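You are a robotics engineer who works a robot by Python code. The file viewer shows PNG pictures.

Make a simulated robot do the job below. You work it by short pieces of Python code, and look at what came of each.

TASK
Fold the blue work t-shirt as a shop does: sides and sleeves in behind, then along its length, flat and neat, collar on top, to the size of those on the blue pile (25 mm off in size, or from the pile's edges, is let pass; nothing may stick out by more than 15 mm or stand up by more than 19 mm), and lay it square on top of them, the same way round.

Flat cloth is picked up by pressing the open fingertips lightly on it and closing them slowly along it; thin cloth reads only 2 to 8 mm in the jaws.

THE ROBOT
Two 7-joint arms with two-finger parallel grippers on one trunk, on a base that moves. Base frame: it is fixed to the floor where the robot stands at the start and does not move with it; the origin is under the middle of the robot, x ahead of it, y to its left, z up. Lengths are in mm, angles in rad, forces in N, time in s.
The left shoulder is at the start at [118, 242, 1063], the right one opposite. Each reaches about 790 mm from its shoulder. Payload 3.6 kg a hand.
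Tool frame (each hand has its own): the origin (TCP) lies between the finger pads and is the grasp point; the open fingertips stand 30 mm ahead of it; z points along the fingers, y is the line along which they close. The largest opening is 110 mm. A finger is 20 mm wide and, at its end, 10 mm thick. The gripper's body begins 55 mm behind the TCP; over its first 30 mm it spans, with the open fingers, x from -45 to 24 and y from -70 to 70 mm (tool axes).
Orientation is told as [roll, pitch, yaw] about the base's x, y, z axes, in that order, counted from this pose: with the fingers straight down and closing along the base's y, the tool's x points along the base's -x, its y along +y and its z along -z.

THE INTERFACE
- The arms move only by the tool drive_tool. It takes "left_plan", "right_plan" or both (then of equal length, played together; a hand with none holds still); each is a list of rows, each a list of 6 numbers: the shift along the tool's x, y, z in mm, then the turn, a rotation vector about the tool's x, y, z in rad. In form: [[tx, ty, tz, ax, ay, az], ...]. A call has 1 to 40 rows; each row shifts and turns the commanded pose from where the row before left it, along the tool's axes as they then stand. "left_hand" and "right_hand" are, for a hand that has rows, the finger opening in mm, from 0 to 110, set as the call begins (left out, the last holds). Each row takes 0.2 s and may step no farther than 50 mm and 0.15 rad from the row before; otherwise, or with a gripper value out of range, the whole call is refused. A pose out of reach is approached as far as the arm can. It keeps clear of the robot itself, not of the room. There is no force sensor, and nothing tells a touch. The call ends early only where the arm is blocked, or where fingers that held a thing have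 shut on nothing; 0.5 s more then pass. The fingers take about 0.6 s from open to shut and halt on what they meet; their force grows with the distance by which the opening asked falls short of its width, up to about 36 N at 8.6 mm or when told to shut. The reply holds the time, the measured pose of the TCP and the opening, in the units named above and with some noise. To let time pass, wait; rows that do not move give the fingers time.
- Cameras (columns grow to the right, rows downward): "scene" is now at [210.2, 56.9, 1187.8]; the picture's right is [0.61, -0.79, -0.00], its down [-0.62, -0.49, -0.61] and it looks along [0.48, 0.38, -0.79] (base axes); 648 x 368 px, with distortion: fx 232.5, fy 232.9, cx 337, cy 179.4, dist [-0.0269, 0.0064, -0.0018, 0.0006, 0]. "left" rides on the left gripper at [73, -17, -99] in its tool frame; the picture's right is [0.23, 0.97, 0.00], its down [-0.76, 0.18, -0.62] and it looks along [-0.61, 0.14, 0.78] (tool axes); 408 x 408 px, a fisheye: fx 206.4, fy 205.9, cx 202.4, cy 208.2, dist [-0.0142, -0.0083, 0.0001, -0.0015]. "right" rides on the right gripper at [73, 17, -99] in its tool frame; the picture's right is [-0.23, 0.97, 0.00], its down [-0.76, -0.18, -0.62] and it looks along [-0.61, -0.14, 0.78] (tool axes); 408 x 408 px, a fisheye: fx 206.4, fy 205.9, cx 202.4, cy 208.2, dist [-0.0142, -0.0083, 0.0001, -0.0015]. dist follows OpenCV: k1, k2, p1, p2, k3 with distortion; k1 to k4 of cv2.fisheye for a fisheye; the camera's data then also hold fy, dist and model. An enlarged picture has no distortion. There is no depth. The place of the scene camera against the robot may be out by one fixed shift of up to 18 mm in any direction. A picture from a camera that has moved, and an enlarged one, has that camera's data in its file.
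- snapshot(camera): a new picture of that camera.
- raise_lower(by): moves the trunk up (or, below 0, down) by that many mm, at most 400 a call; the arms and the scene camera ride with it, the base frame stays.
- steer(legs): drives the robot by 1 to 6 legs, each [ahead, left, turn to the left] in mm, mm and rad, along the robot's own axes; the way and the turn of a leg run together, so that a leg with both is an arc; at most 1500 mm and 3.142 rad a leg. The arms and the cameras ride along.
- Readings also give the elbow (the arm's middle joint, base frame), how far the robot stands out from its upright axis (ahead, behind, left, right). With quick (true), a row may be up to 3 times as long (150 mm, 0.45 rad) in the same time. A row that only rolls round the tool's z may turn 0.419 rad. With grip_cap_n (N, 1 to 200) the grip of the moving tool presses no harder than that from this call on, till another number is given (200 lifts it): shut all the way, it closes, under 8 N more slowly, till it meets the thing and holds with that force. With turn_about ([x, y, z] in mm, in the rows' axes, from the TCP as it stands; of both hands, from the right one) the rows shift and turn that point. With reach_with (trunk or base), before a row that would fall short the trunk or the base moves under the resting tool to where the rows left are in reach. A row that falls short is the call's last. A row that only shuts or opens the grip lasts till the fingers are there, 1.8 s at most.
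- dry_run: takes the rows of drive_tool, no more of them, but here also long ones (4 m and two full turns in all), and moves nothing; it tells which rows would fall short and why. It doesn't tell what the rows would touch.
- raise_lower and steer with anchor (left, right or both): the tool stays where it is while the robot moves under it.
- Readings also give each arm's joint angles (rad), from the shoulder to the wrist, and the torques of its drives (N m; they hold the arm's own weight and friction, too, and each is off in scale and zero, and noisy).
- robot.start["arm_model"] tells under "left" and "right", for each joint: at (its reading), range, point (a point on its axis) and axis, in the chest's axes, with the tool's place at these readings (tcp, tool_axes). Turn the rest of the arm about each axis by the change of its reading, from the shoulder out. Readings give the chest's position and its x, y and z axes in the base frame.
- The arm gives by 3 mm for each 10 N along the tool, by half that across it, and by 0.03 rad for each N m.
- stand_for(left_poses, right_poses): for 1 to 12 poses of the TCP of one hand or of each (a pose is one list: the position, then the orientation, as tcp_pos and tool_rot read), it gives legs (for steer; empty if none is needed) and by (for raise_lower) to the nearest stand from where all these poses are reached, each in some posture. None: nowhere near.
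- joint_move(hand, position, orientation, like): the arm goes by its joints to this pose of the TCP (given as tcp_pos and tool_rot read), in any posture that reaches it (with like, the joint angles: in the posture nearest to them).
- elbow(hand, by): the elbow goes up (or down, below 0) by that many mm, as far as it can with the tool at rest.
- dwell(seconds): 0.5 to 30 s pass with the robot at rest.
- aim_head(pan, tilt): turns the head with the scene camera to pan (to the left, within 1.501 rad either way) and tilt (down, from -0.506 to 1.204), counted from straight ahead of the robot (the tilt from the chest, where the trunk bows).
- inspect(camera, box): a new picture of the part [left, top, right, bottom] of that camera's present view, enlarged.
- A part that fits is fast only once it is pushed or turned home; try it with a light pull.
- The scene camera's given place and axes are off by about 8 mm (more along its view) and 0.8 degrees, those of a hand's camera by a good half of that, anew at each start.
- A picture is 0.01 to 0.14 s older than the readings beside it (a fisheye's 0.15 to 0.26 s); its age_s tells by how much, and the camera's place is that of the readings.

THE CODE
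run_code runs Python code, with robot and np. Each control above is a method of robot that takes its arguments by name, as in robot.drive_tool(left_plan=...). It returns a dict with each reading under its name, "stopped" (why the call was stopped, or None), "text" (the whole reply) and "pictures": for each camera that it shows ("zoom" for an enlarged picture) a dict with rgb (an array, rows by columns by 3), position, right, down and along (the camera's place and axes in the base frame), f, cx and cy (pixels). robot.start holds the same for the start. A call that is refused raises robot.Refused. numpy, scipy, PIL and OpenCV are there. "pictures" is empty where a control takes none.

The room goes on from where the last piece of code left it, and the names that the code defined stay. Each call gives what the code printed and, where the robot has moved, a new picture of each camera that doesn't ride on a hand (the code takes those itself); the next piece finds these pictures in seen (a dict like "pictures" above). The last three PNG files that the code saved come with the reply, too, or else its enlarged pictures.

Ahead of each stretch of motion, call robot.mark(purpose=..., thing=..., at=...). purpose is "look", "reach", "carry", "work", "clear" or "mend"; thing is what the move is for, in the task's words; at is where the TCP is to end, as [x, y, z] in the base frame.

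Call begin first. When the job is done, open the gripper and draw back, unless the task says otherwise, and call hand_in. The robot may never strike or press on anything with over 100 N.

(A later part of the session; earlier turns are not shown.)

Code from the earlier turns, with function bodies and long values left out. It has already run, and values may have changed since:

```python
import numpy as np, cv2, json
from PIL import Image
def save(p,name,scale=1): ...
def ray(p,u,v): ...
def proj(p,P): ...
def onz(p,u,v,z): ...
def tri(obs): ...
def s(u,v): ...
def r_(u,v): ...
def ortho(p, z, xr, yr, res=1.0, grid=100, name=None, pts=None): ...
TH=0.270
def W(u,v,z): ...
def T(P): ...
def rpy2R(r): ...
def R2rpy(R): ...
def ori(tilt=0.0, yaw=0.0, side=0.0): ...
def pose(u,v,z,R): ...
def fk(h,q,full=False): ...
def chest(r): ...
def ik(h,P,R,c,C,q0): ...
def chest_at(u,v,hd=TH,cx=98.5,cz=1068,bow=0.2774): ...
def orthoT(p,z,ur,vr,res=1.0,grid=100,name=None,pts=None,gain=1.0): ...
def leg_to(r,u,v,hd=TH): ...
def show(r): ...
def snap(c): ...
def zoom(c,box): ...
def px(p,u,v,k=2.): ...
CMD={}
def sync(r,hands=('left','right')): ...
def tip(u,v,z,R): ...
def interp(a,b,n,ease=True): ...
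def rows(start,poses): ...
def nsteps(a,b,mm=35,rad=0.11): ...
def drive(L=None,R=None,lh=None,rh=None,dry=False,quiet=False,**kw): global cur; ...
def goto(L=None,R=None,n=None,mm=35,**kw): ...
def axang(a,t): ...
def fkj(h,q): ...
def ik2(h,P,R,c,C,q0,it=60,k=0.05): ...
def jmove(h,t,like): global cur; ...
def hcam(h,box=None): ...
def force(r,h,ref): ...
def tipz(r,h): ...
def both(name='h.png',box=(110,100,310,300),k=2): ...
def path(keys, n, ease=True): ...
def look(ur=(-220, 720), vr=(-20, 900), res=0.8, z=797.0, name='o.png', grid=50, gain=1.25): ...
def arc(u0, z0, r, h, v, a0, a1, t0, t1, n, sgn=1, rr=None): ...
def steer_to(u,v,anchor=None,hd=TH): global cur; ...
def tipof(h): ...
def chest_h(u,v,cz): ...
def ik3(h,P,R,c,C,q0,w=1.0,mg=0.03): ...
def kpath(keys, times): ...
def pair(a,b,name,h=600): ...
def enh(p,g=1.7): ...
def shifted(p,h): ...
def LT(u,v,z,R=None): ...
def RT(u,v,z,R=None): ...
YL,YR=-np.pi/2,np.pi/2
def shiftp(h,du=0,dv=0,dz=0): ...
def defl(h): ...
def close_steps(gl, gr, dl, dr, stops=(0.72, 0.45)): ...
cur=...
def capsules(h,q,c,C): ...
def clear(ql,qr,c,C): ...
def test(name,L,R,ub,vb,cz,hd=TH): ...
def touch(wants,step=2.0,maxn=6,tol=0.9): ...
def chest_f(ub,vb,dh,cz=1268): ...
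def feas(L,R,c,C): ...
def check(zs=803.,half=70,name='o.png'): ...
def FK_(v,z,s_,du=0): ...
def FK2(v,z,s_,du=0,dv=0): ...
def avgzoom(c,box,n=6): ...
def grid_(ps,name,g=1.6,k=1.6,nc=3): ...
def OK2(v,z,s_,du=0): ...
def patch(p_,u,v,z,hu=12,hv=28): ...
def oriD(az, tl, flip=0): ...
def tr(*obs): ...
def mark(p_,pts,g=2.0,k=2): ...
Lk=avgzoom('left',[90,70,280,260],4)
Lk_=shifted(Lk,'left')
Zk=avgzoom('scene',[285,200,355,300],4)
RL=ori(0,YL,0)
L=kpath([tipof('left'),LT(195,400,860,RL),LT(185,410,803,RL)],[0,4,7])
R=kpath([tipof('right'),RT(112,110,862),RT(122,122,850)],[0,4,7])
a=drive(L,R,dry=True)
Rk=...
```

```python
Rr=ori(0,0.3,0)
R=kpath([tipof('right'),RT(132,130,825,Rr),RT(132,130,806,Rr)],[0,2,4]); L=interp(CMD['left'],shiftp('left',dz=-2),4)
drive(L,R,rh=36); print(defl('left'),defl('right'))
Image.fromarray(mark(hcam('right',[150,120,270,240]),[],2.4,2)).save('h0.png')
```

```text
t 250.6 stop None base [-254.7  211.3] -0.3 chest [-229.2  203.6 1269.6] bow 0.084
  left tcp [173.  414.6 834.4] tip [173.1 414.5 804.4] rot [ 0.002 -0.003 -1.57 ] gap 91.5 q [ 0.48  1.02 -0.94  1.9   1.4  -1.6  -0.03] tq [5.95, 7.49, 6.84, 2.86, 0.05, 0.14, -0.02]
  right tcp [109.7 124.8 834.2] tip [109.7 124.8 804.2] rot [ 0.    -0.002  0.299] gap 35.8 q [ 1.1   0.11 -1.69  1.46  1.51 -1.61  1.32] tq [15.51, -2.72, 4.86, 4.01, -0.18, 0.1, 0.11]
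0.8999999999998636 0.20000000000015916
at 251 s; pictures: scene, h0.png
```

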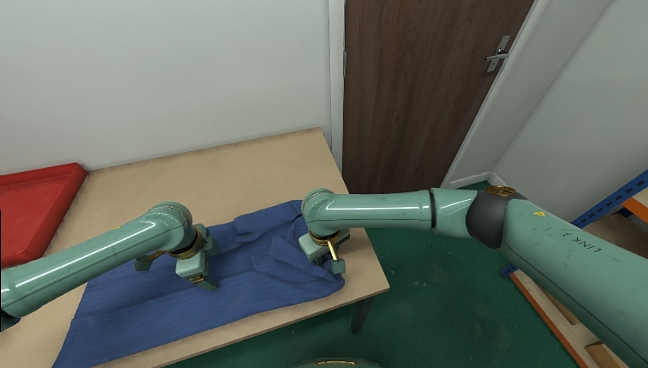

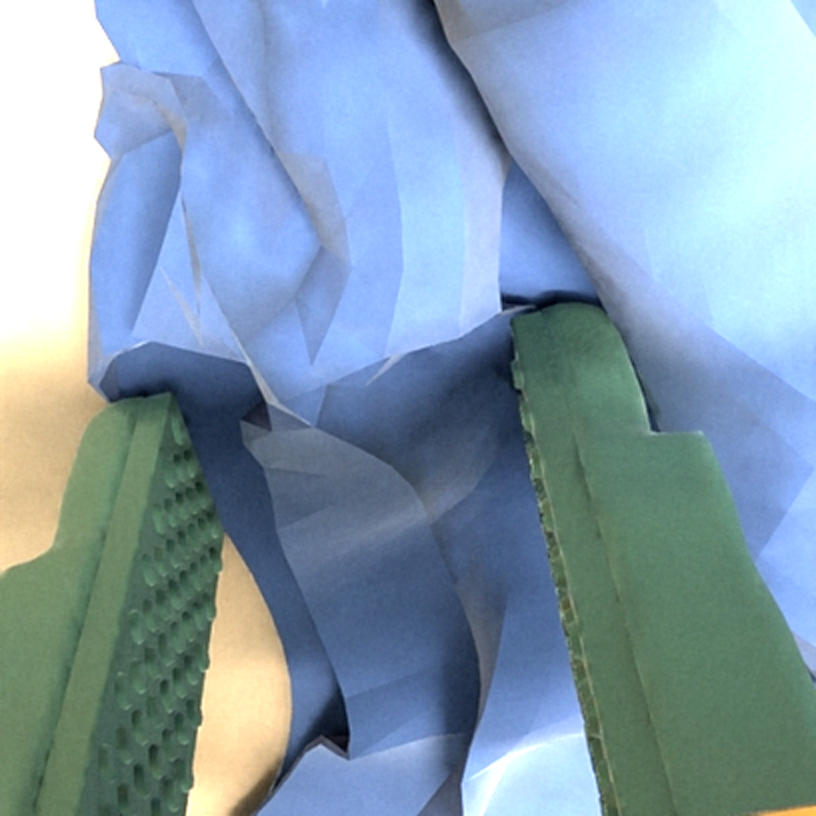

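```python
drive([shiftp('left',dz=-1.5)],[shiftp('right',dz=-3)],quiet=True); print(defl('left'),defl('right'))
drive(None,[CMD['right']],rh=22,quiet=True); print(defl('right'))
drive(None,[CMD['right']],rh=12,quiet=True)
a=mark(hcam('right',[150,120,270,240]),[],2.4,2)
drive(None,[CMD['right']]*2,rh=0)
b=mark(hcam('right',[150,120,270,240]),[],2.4,2); pair(a,b,'h0.png',700)
if cur['right_finger_gap']>1.2:
    robot.mark(purpose='mend',thing='blue work t-shirt: draw the collar out flat',at=list(tip(*RT(128,72,815,ori(0,0.2,0.4)))[0]))
    R=kpath([tipof('right'),RT(130,108,826,ori(0,0.25,0.2)),RT(127,72,818,ori(0,0.2,0.45))],[0,3,7])
    drive(None,R)
    pair(enh(hcam('left'),1.6),enh(hcam('right'),1.5),'h1.png',750)
    Z=look(ur=(0,360),vr=(0,530),res=0.45,z=808.,grid=20,gain=1.8)
```

```text
1.599999999999909 -0.1999999999999318
-0.4999999999998863
t 258.0 stop None base [-254.7  211.3] -0.3 chest [-229.3  203.5 1269.6] bow 0.084
  left tcp [173.  414.8 833.7] tip [173.1 414.7 803.7] rot [ 0.002 -0.003 -1.57 ] gap 91.5 q [ 0.48  1.02 -0.94  1.9   1.4  -1.6  -0.03] tq [5.52, 7.31, 6.23, 2.54, -0.03, 0.06, -0.02]
  right tcp [109.5 125.3 831. ] tip [109.6 125.4 801. ] rot [ 0.    -0.002  0.299] gap 3.4 q [ 1.1   0.11 -1.69  1.45  1.51 -1.61  1.32] tq [14.9, -3.53, 4.58, 3.67, -0.06, 0.05, 0.08]
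t 259.9 stop None base [-254.7  211.3] -0.3 chest [-229.4  203.6 1269.6] bow 0.084
  left tcp [172.9 414.9 833.7] tip [173.  414.8 803.7] rot [ 0.002 -0.003 -1.569] gap 91.5 q [ 0.48  1.02 -0.94  1.9   1.4  -1.6  -0.03] tq [5.58, 6.93, 6.06, 2.54, -0.01, -0.02, -0.03]
  right tcp [104.3  53.8 843.5] tip [104.5  66.9 816.5] rot [ 0.443 -0.091  0.18 ] gap 3.4 q [ 0.96  0.5  -1.44  1.6   1.64 -1.25  0.84] tq [15.07, 0.62, 4.83, 4.4, 0.11, 0.21, 0.14]
at 260 s; pictures: scene, h0.png, h1.png, o.png
```

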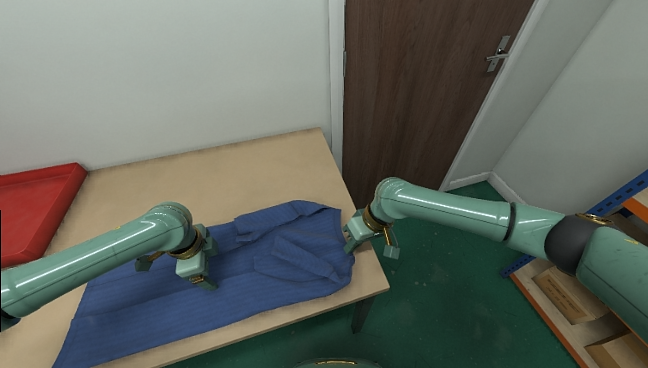

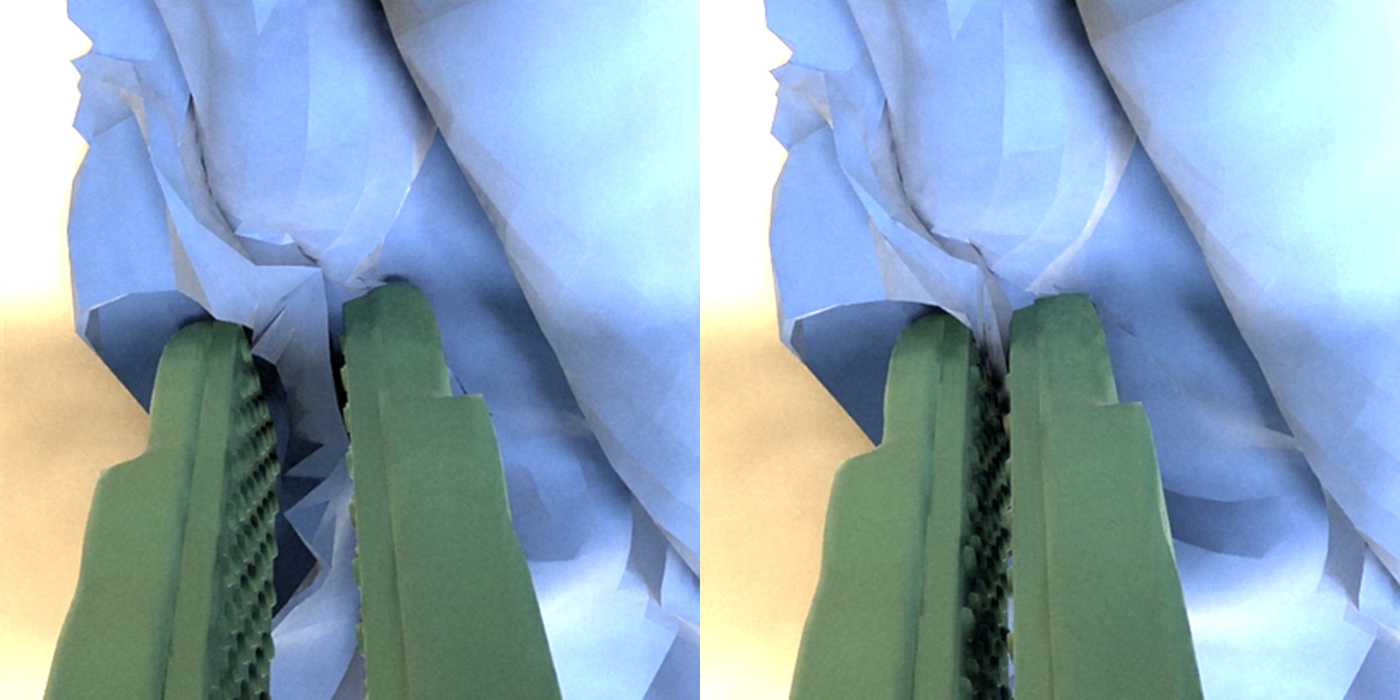

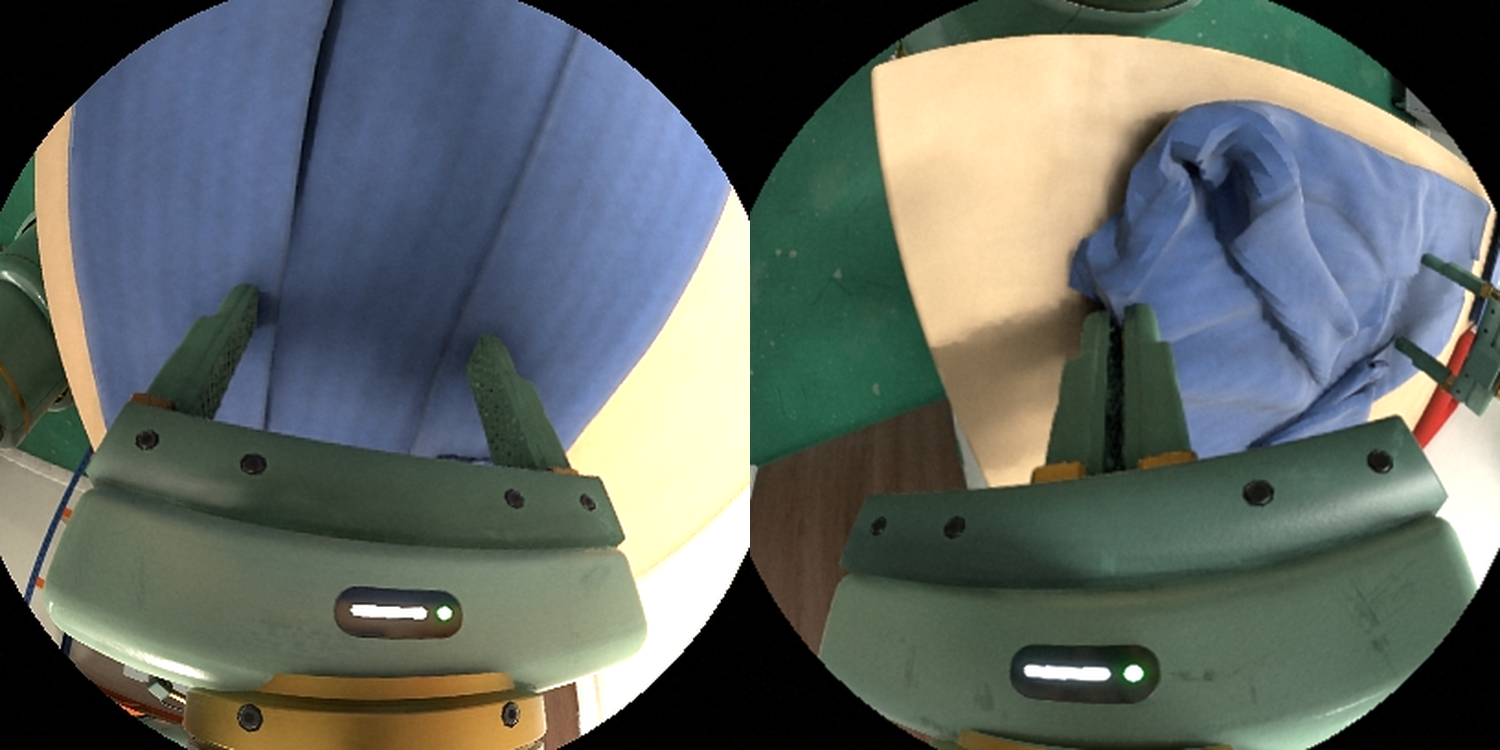

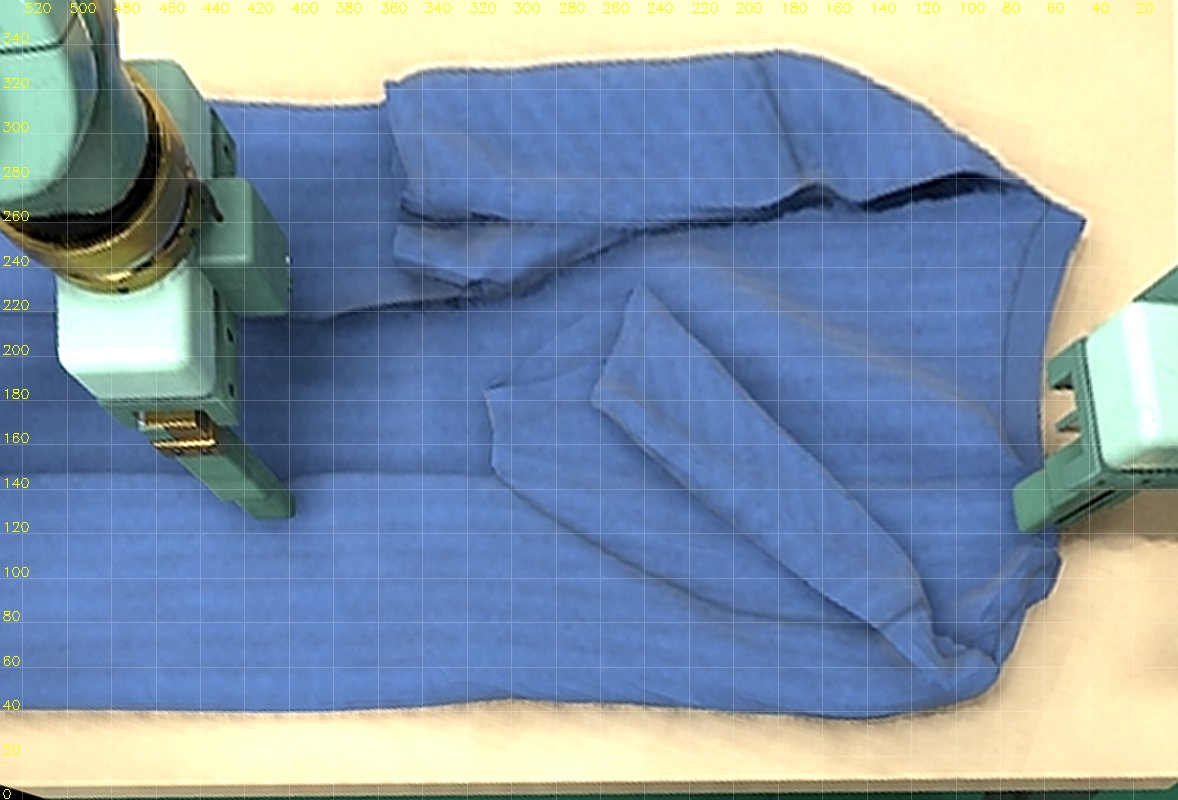

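```python
drive(None,kpath([tipof('right'),RT(126,71,811,ori(0,0.2,0.5))],[0,1]),quiet=True)
robot.mark(purpose='clear',thing='blue work t-shirt',at=list(tip(*RT(85,40,865))[0]))
drive(None,[CMD['right']]*2,rh=16,quiet=True)
R=kpath([tipof('right'),RT(120,38,813,ori(0,0.2,0.45)),RT(92,40,868,ori(0,0,0.05))],[0,3,8])
a=drive(None,R,dry=True)
if 'every row' in a['text']:
    drive(None,R)
    Zk=avgzoom('scene',[290,215,370,300],4); Rk=avgzoom('right',[195,80,335,220],4); Rk_=shifted(Rk,'right')
    pair(enh(Zk,2.2),enh(Rk,2.2),'s3.png',680)
    Z=look(ur=(0,360),vr=(0,530),res=0.45,z=808.,grid=20,gain=1.8)
```

```text
every row is in reach
t 268.5 stop None base [-254.7  211.3] -0.3 chest [-229.3  203.5 1269.6] bow 0.084
  left tcp [173.  414.8 833.6] tip [173.1 414.7 803.6] rot [ 0.002 -0.003 -1.569] gap 91.5 q [ 0.48  1.02 -0.94  1.9   1.4  -1.6  -0.03] tq [5.4, 7.5, 6.28, 2.71, 0.03, 0.01, -0.01]
  right tcp [ 69.   32.9 895.9] tip [ 69.   34.5 865.9] rot [ 0.052 -0.002  0.001] gap 16.3 q [ 1.18  0.49 -1.63  1.89  1.61 -1.67  1.65] tq [14.33, -0.23, 5.13, 3.39, -0.18, 0.03, 0.1]
at 268 s; pictures: scene, s3.png, o.png
```

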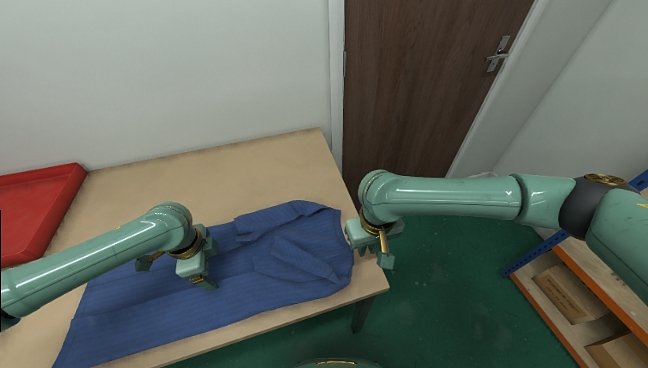

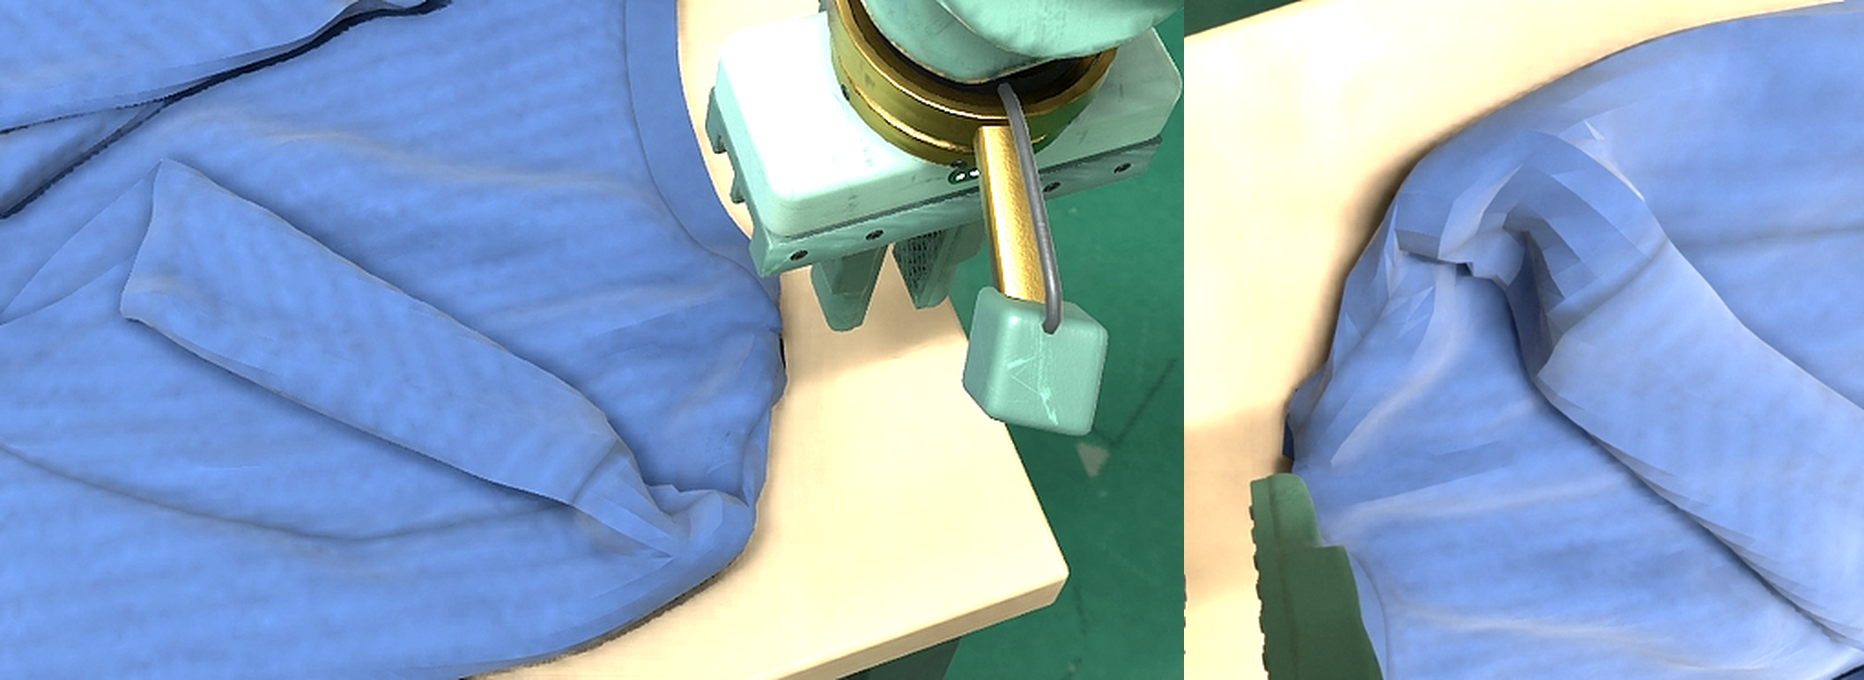

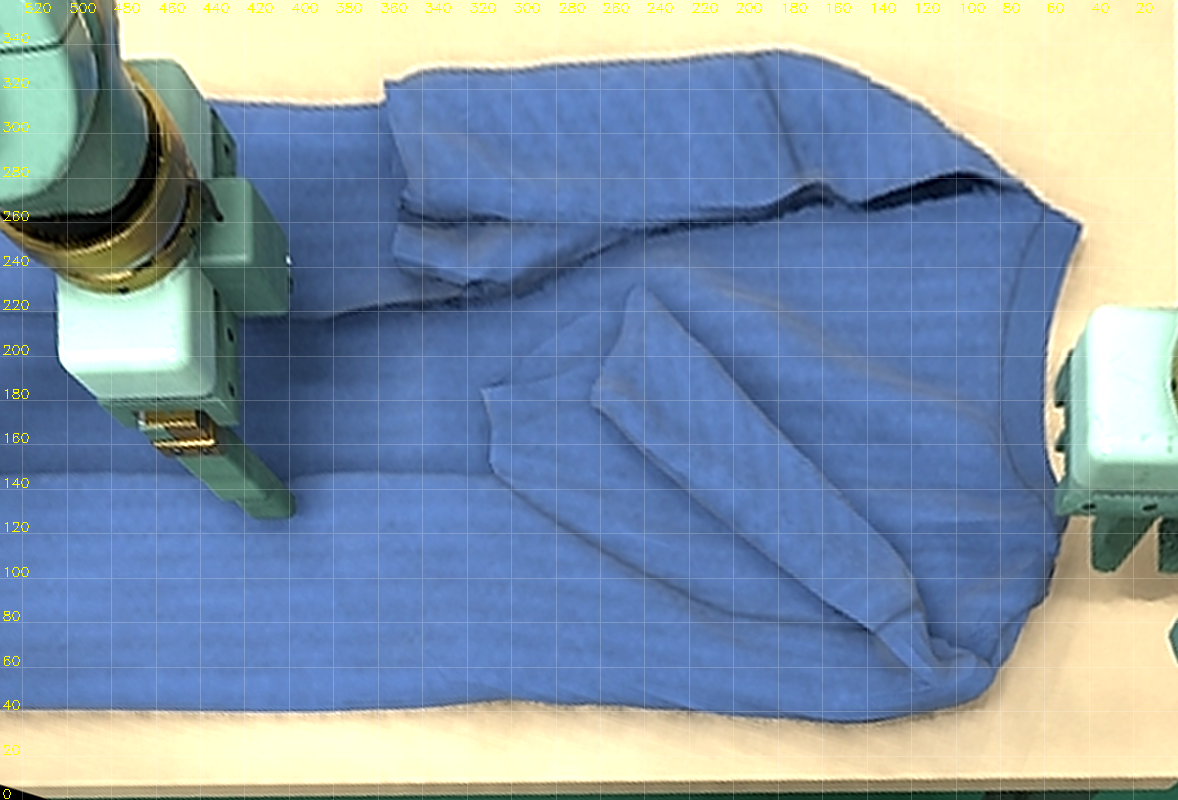

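```python
k1=680/372; k2=680/408; x0=Zk['rgb'].shape[1]*k1
for nm,s_,l_ in (('corner seam',(745,503),(1400,238)),('seam2',(648,487),(1505,283)),('shoulder pt',(615,438),(1540,378)),('pleat root',(572,503),(1668,240)),('rib tip',(783,345),(1290,450))):
    print(nm,tr((Zk,s_[0]/k1,s_[1]/k1),(Rk_,(l_[0]-x0)/k2,l_[1]/k2)))
Rw=avgzoom('right',[200,60,400,260],4); Rw_=shifted(Rw,'right')
pts=[(232,248,808),(180,270,808),(185,313,808),(148,310,808),(103,58,808)]
Image.fromarray(mark(Rw_,pts,2.2,2)).save('h0.png')
```

```text
corner seam (array([ 54.,  88., 832.]), np.float64(1.5))
seam2 (array([ 70., 113., 822.]), np.float64(1.7))
shoulder pt (array([ 87., 118., 831.]), np.float64(4.4))
pleat root (array([ 65., 138., 840.]), np.float64(0.7))
rib tip (array([ 96.,  60., 829.]), np.float64(0.0))
at 268 s; pictures: h0.png
```

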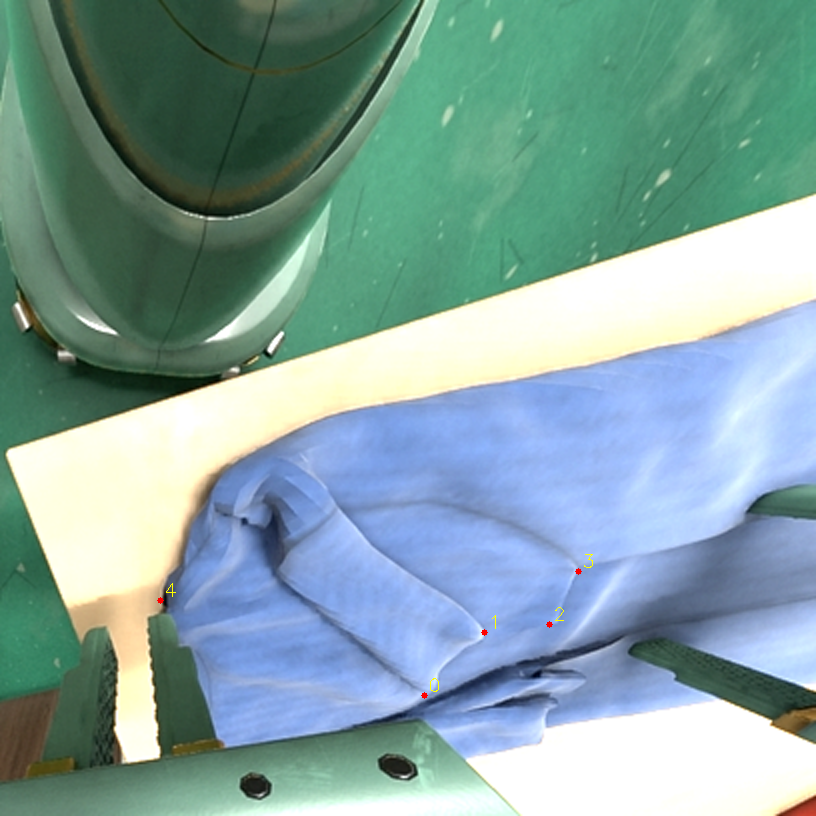

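```python
Rb=ori(0,YR,0.55); dzb=5.2
robot.mark(purpose='work',thing='blue work t-shirt: smooth the near shoulder flat',at=list(tip(*RT(84,40,803+dzb,Rb))[0]))
R=kpath([tipof('right'),RT(86,130,880,ori(0,0.9,0.3)),RT(84,185,845,Rb),RT(84,172,809+dzb,Rb),RT(84,135,807+dzb,Rb),RT(84,100,805.5+dzb,Rb)],[0,6,11,13,15,17])
a=drive(None,R,dry=True)
if 'every row' in a['text']:
    drive(None,R,rh=34); print(defl('left'),defl('right'))
    Zk=avgzoom('scene',[290,215,370,300],2); pair(enh(Zk,2.2),enh(hcam('right',[110,90,290,270]),2.0),'s3.png',680)
```

```text
every row is in reach
Traceback (most recent call last):
  File "code116", line 6, in <module>
    drive(None,R,rh=34); print(defl('left'),defl('right'))
    ~~~~~^^^^^^^^^^^^^^
  File "code11", line 31, in drive
    a=robot.drive_tool(**args); cur=a; LOG.append({k:v for k,v in a.items() if k!='pictures'})
Refused: row 1 steps farther than a row can; nothing moved
at 268 s; pictures: scene
```

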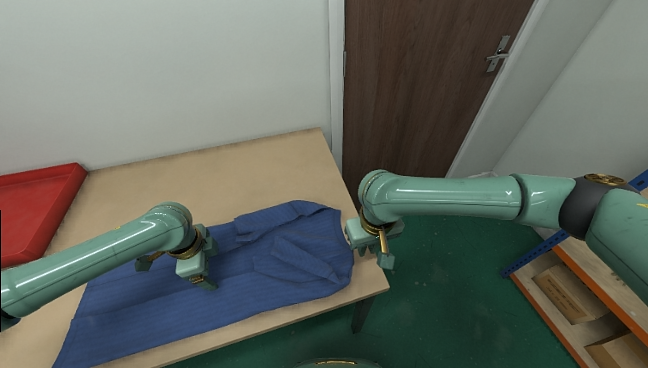

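```python
R=kpath([tipof('right'),RT(86,130,880,ori(0,0.9,0.3)),RT(84,185,845,Rb),RT(84,172,809+dzb,Rb),RT(84,135,807+dzb,Rb),RT(84,100,805.5+dzb,Rb)],[0,7,12,14,16,18])
rr=np.array(rows(CMD['right'],R)); print(np.linalg.norm(rr[:,:3],axis=1).max(),np.linalg.norm(rr[:,3:],axis=1).max())
drive(None,R,rh=34); print(defl('left'),defl('right'))
Zk=avgzoom('scene',[290,215,370,300],2); pair(enh(Zk,2.2),enh(hcam('right',[110,90,290,270]),2.0),'s3.png',680)
```

```text
20.604992206206724 0.14284312702084062
t 272.4 stop None base [-254.7  211.3] -0.3 chest [-229.5  203.4 1269.6] bow 0.084
  left tcp [172.9 414.7 833.7] tip [172.9 414.6 803.7] rot [ 0.002 -0.003 -1.569] gap 91.5 q [ 0.48  1.02 -0.94  1.9   1.4  -1.6  -0.03] tq [5.65, 7.12, 6.24, 2.39, 0.01, -0.01, -0.05]
  right tcp [ 61.2  79.5 834.7] tip [ 61.3  95.3 809.2] rot [-0.003 -0.557  1.573] gap 34.2 q [ 0.87  0.55 -1.46  1.72  1.58 -1.12 -0.53] tq [13.38, 0.99, 4.28, 4.66, 0.2, 0.21, 0.09]
1.6999999999999318 0.424264338214698
at 273 s; pictures: scene, s3.png
```

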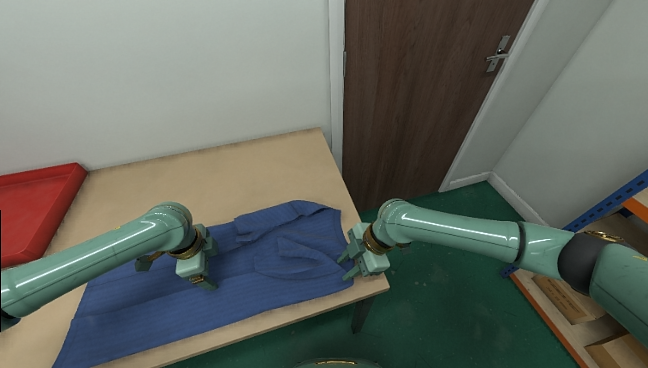

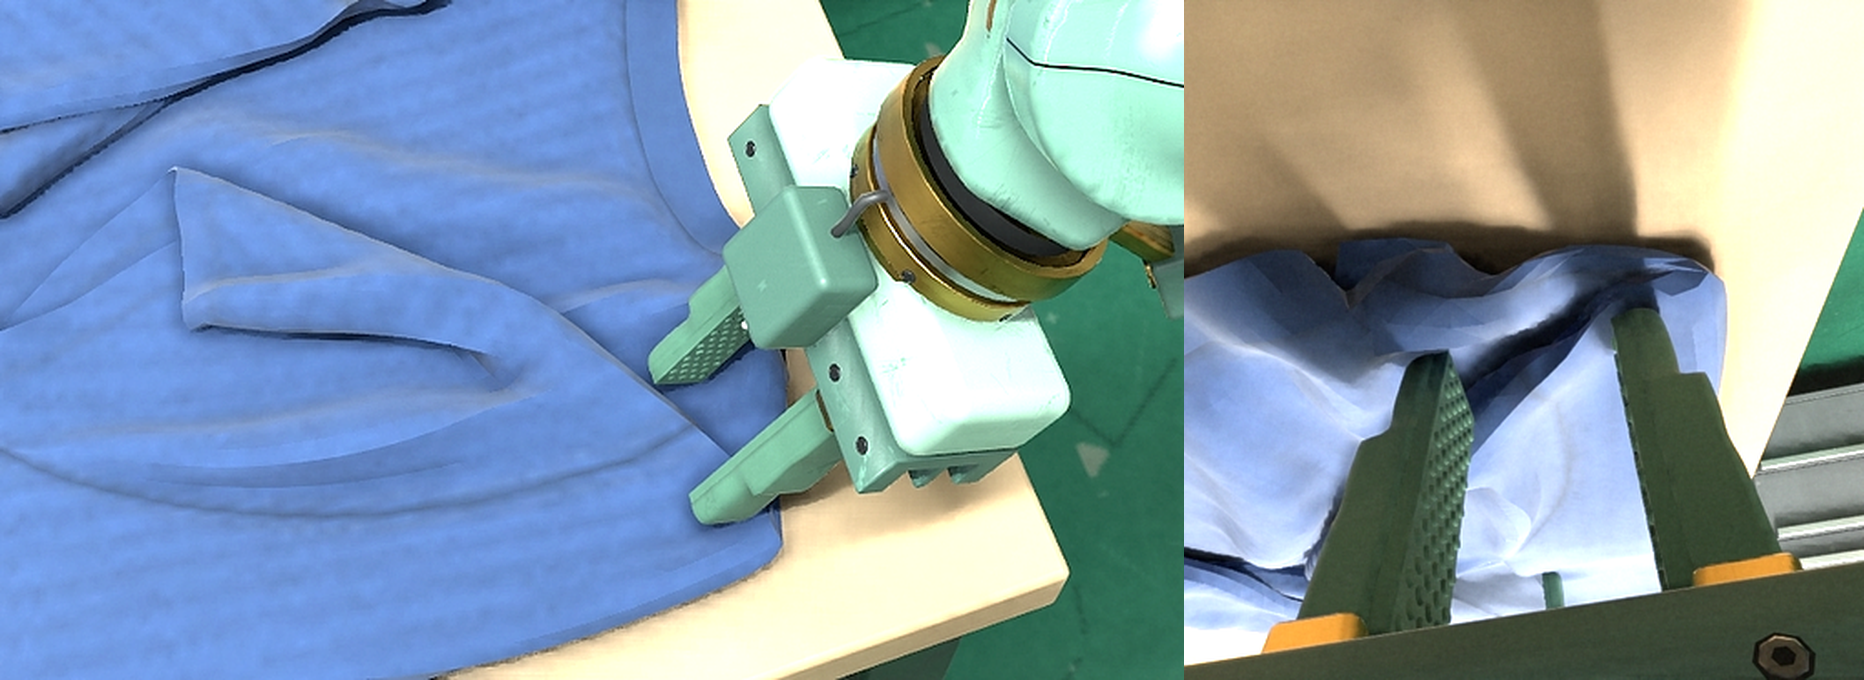

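```python
R=kpath([tipof('right'),RT(84,75,803.5+dzb,Rb),RT(84,52,802+dzb,Rb),RT(84,28,802+dzb,Rb),RT(100,15,850,ori(0,YR,0.45))],[0,2,4,6,9])
drive(None,R)
Zk=avgzoom('scene',[290,215,370,300],2); Rk=avgzoom('right',[130,130,330,330],2); Rk_=shifted(Rk,'right'); pair(enh(Zk,2.2),enh(Rk,1.8),'s3.png',680)
Z=look(ur=(0,360),vr=(0,530),res=0.45,z=808.,grid=20,gain=1.8)
```

```text
t 274.7 stop None base [-254.7  211.3] -0.3 chest [-229.3  203.6 1269.6] bow 0.084
  left tcp [172.9 414.7 833.7] tip [172.9 414.6 803.7] rot [ 0.002 -0.003 -1.569] gap 91.5 q [ 0.48  1.02 -0.94  1.9   1.4  -1.6  -0.03] tq [5.62, 7.63, 6.27, 2.76, 0.0, -0.02, -0.04]
  right tcp [ 78.   -3.  874.5] tip [ 78.1  10.  847.5] rot [-0.003 -0.449  1.57 ] gap 34.2 q [ 1.    0.71 -1.44  1.77  1.73 -1.27 -0.55] tq [13.78, 2.27, 4.82, 3.66, 0.2, 0.22, 0.1]
at 275 s; pictures: scene, s3.png, o.png
```

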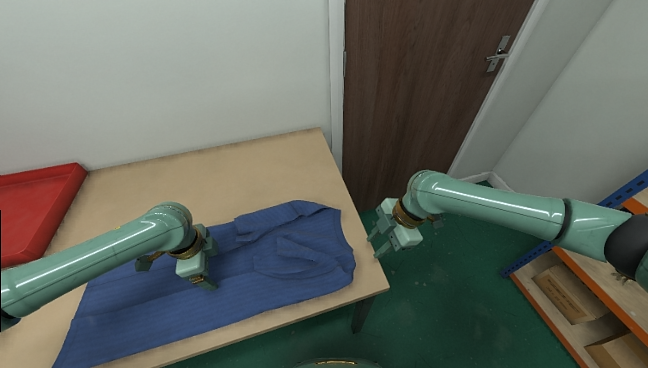

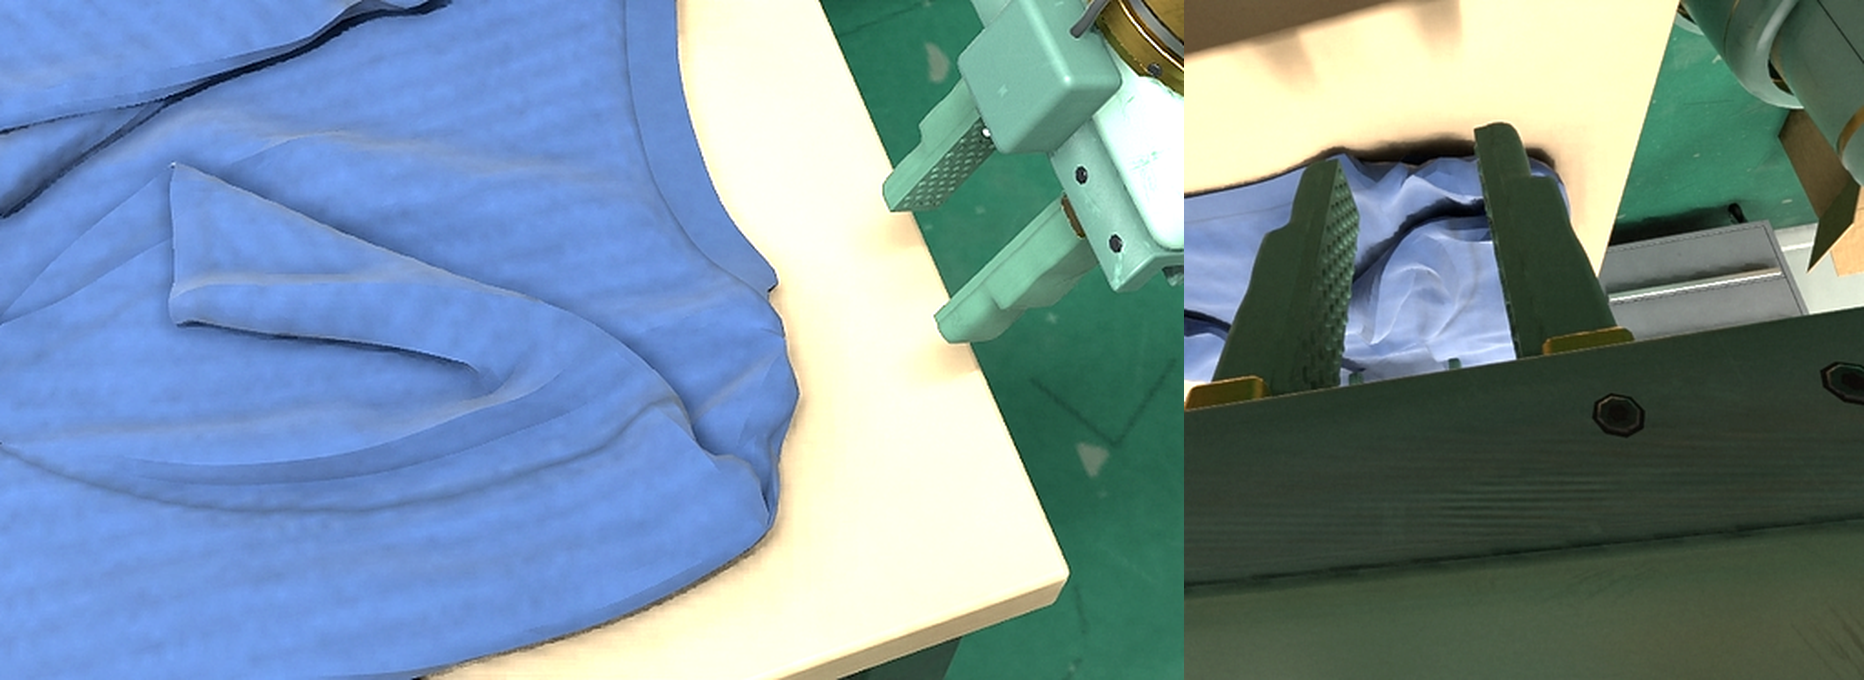

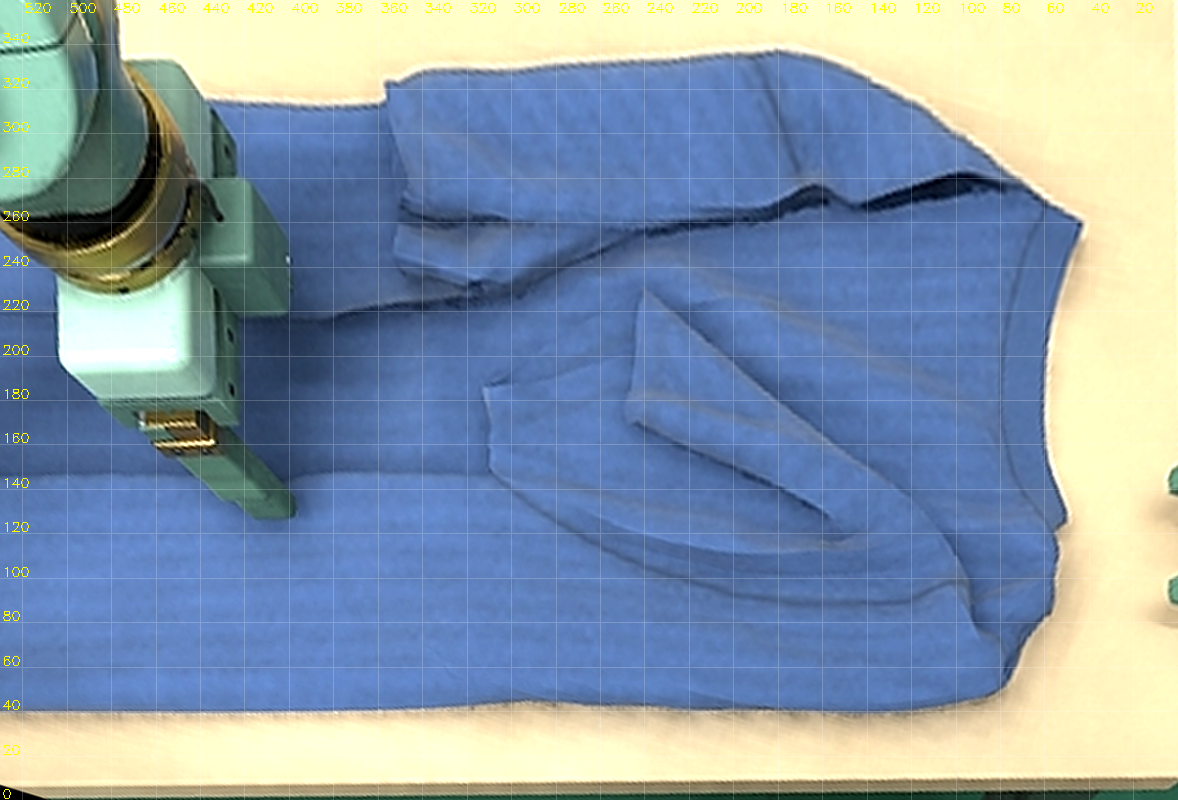

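```python
Zk=avgzoom('scene',[228,192,348,250],4)
k=2; Image.fromarray(mark(Zk,[(270,357,808),(240,358,808),(277,172,808),(265,150,808),(282,100,808)],2.2,2.4)).save('s3.png')
P=W(270,357,808); x,y=proj(Zk,np.array([P]))[0]
print('C1',tr((Zk,x,y),(Lk_,520/2,226/2)))
P=W(243,360,808); x,y=proj(Zk,np.array([P]))[0]
print('C2',tr((Zk,x,y),(Lk_,418/2,226/2)))
for ub,vb,dh in((-255,211,-0.3),(-255,211,0),(-255,150,-0.3)):
    test('grip',LT(280,335,822,oriD(0,0.7)),RT(290,160,822,oriD(0,0.7,1)),ub,vb,1268,hd=TH+dh)
    test('end ',LT(130,202,822,oriD(1.0,0.5)),RT(280,110,818,oriD(1.0,0.5,1)),ub,vb,1268,hd=TH+dh)
```

```text
C1 (array([262., 350., 825.]), np.float64(3.3))
C2 (array([234., 350., 828.]), np.float64(4.2))
grip base(-255,211,1268,-0.3) L e0 m0.58 q4 1.9 | R e0 m0.37 q4 1.2 | clear 89
end  base(-255,211,1268,-0.3) L e0 m0.58 q4 1.7 | R e0 m0.52 q4 1.1 | clear 67
grip base(-255,211,1268,0.0) L e0 m0.83 q4 1.7 | R e0 m0.73 q4 1.5 | clear 89
end  base(-255,211,1268,0.0) L e0 m0.30 q4 1.4 | R e0 m0.98 q4 1.5 | clear 77
grip base(-255,150,1268,-0.3) L e0 m0.54 q4 2.0 | R e0 m0.18 q4 1.0 | clear 89
end  base(-255,150,1268,-0.3) L e0 m0.62 q4 1.9 | R e0 m0.39 q4 1.0 | clear 73
at 275 s; pictures: s3.png
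```

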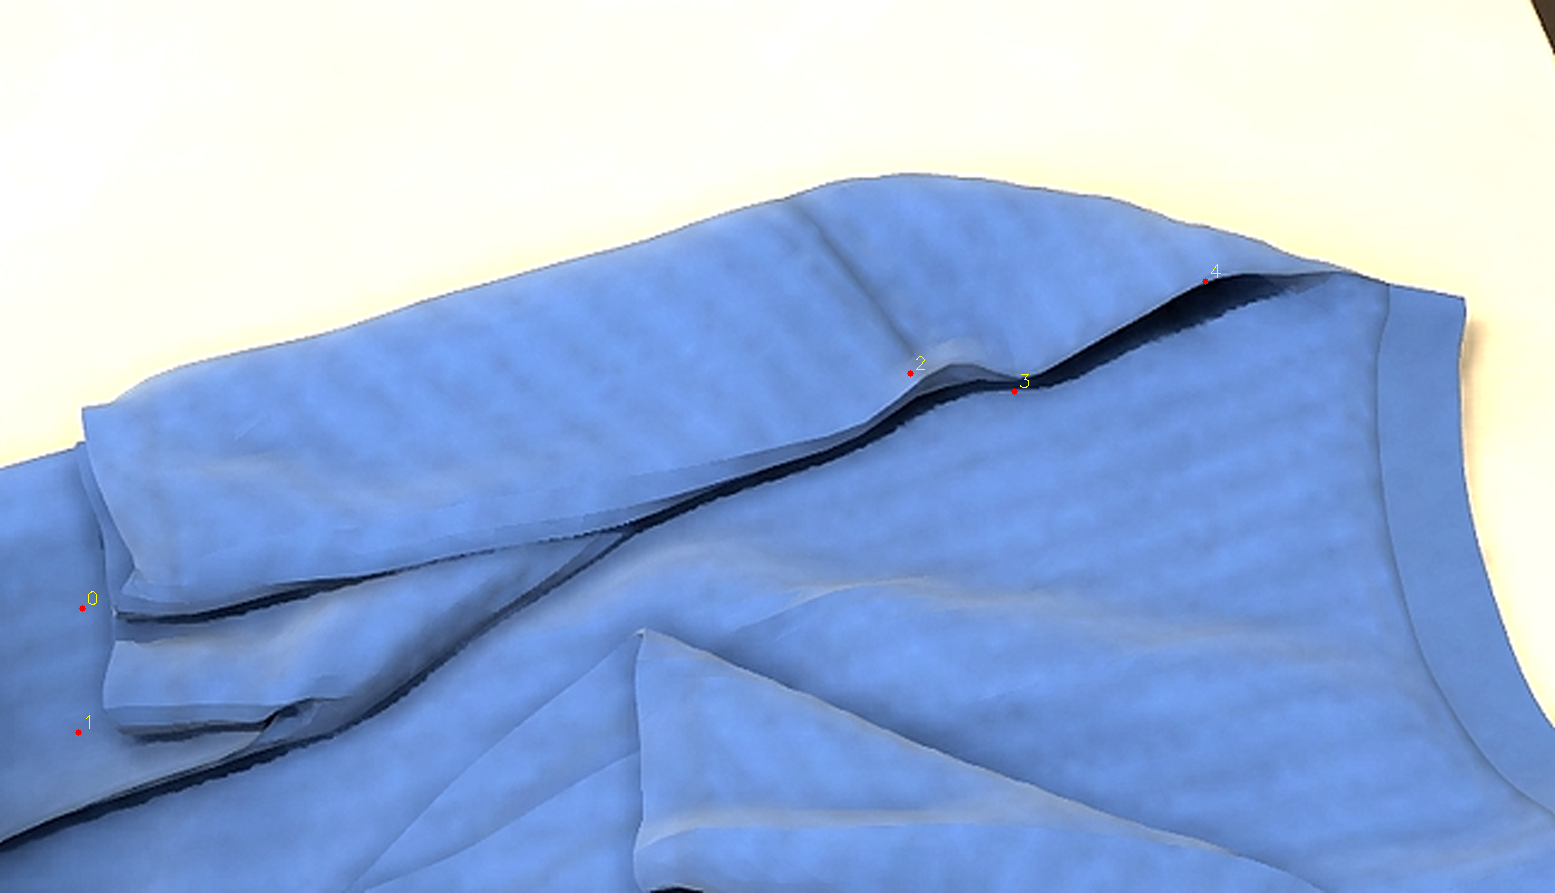

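```python
robot.mark(purpose='mend',thing='blue work t-shirt: far sleeve, to lay it flat across the back',at=list(tip(*LT(272,333,822,oriD(0,0.7)))[0]))
RgL=oriD(0,0.7); RgR=oriD(0,0.7,1)
L=kpath([tipof('left'),LT(186,408,830,oriD(0,0.1)),LT(243,335,858,RgL)],[0,2,8]); R=kpath([tipof('right'),RT(160,70,880,ori(0.3,YR,0.25)),RT(257,158,858,RgR)],[0,4,8])
a=drive(L,R,dry=True)
if 'every row' in a['text']:
    drive(L,R,lh=36,rh=36)
    Lk=avgzoom('left',[140,90,280,230],3); Lk_=shifted(Lk,'left'); Rk=avgzoom('right',[130,90,270,230],3); Rk_=shifted(Rk,'right')
    def along(P0,zs):
        c=T(Zk['position']); P0=np.array(P0,float); return [tuple(c+(P0-c)*(z-c[2])/(P0[2]-c[2])) for z in zs]
    pair(mark(Lk_,along((262,335,808),(805,815,825,835)),2.2),mark(Rk_,along((275,160,808),(805,815,825,835)),2.2),'h0.png',816)
    print(np.round(along((262,335,808),(805,815,825,835))),np.round(along((275,160,808),(805,815,825,835))))
```

```text
every row is in reach
t 277.6 stop None base [-254.7  211.3] -0.3 chest [-229.1  203.7 1269.5] bow 0.084
  left tcp [212.  340.  883.5] tip [231.3 339.9 860.6] rot [ 0.702 -0.003 -1.569] gap 35.8 q [ 0.4   0.86 -0.99  2.13  0.53 -1.67  0.36] tq [5.78, 5.5, 6.26, 4.23, -0.5, -0.18, -0.04]
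  right tcp [214.9 153.  878.9] tip [234.3 153.1 856. ] rot [-0.703  0.     1.573] gap 34.2 q [ 0.98  0.07 -1.58  1.48  0.64 -1.44  0.16] tq [14.58, -4.39, 4.64, 4.89, -0.78, 0.02, 0.08]
[[264. 336. 805.]
 [258. 333. 815.]
 [251. 330. 825.]
 [245. 327. 835.]] [[277. 160. 805.]
 [270. 160. 815.]
 [264. 160. 825.]
 [257. 160. 835.]]
at 278 s; pictures: scene, h0.png
```

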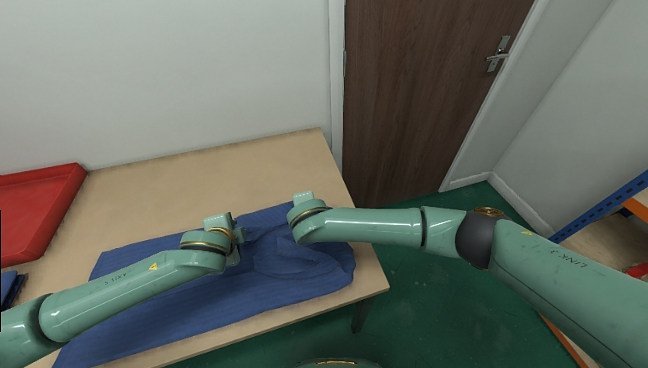

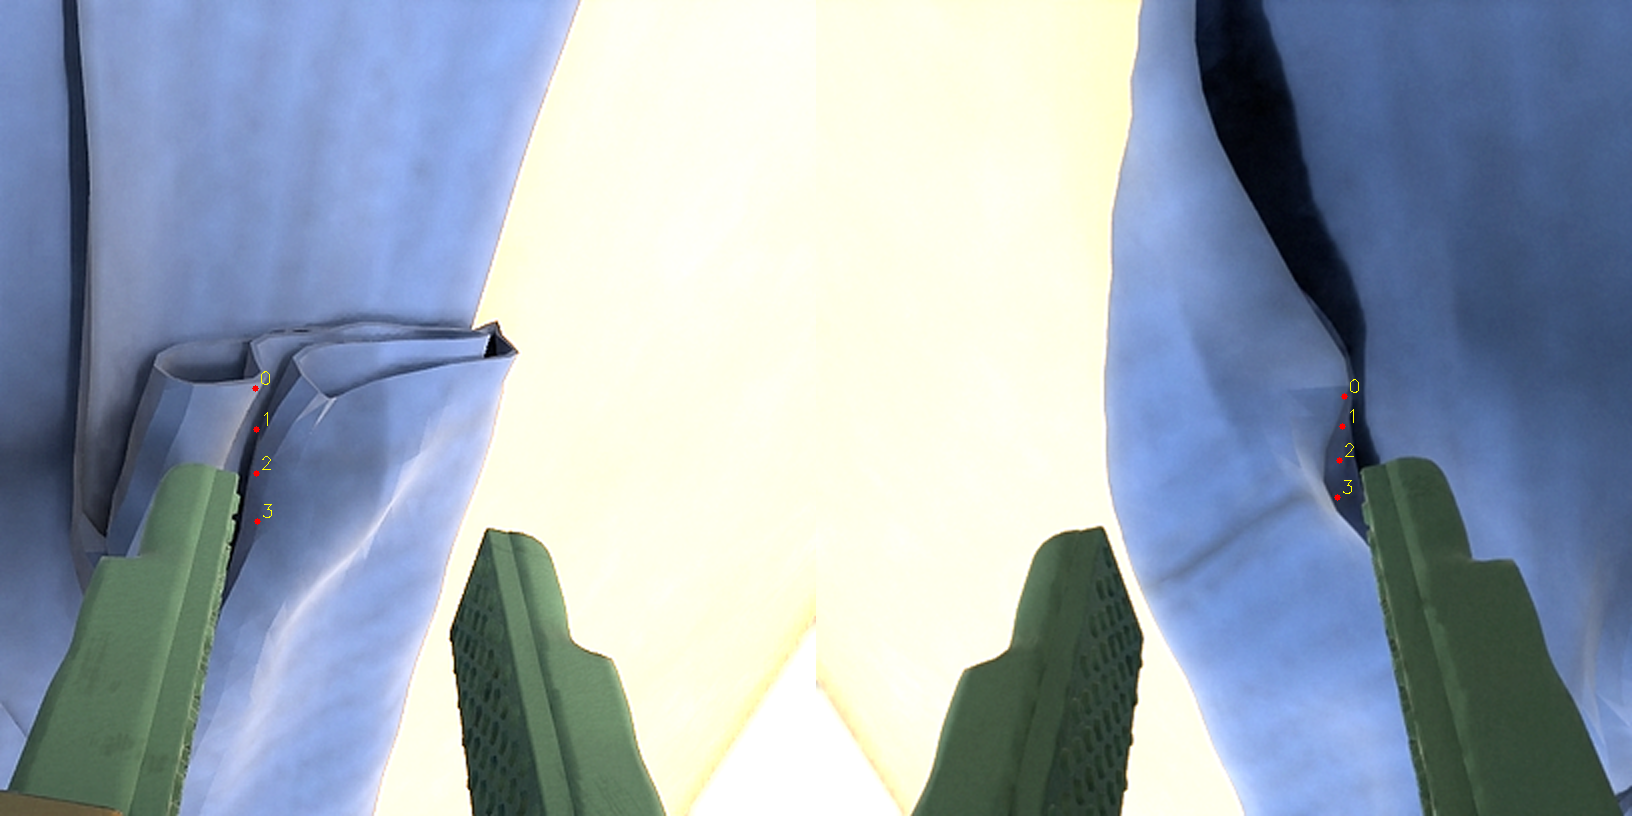

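```python
for nm,s_,l_ in (('C1 edge',(117,612),(296,354)),('C1 front kink',(135,570),(330,398)),('C2',(125,733),(160,355)),('lower top kink',(115,641),(265,378)),('outer corner',(83,408),(517,352)),('underarm',(262,742),(85,560))):
    print(nm,tr((Zk,s_[0]/2.4,s_[1]/2.4),(Lk_,l_[0]/2,l_[1]/2)))
for nm,s_,l_ in (('seam end',(922,367),(1322,487)),('seam outer',(790,200),(1145,590)),('dip',(1020,380),(1348,365))):
    print(nm,tr((Zk,s_[0]/2.4,s_[1]/2.4),(Rk_,(l_[0]-816)/2,l_[1]/2)))
```

```text
C1 edge (array([262., 347., 816.]), np.float64(0.5))
C1 front kink (array([267., 341., 822.]), np.float64(0.2))
C2 (array([235., 347., 813.]), np.float64(1.4))
lower top kink (array([251., 346., 822.]), np.float64(0.5))
outer corner (array([308., 350., 828.]), np.float64(0.2))
underarm (array([219., 317., 822.]), np.float64(1.3))
seam end (array([270., 169., 821.]), np.float64(1.3))
seam outer (array([312., 190., 836.]), np.float64(0.8))
dip (array([263., 148., 818.]), np.float64(1.5))
at 278 s; pictures: none, as the robot has not moved
```

```python
L=kpath([tipof('left'),LT(261,333,829,RgL),LT(271,333,827,RgL)],[0,3,5]); R=kpath([tipof('right'),RT(272,158,825,RgR),RT(286,158,823.5,RgR)],[0,3,5])
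drive(L,R,lh=36,rh=36,quiet=True); print(defl('left'),defl('right'))
both('h0.png')
```

```text
0.25473438146536864 -0.1452656185347223
at 279 s; pictures: scene, h0.png
```

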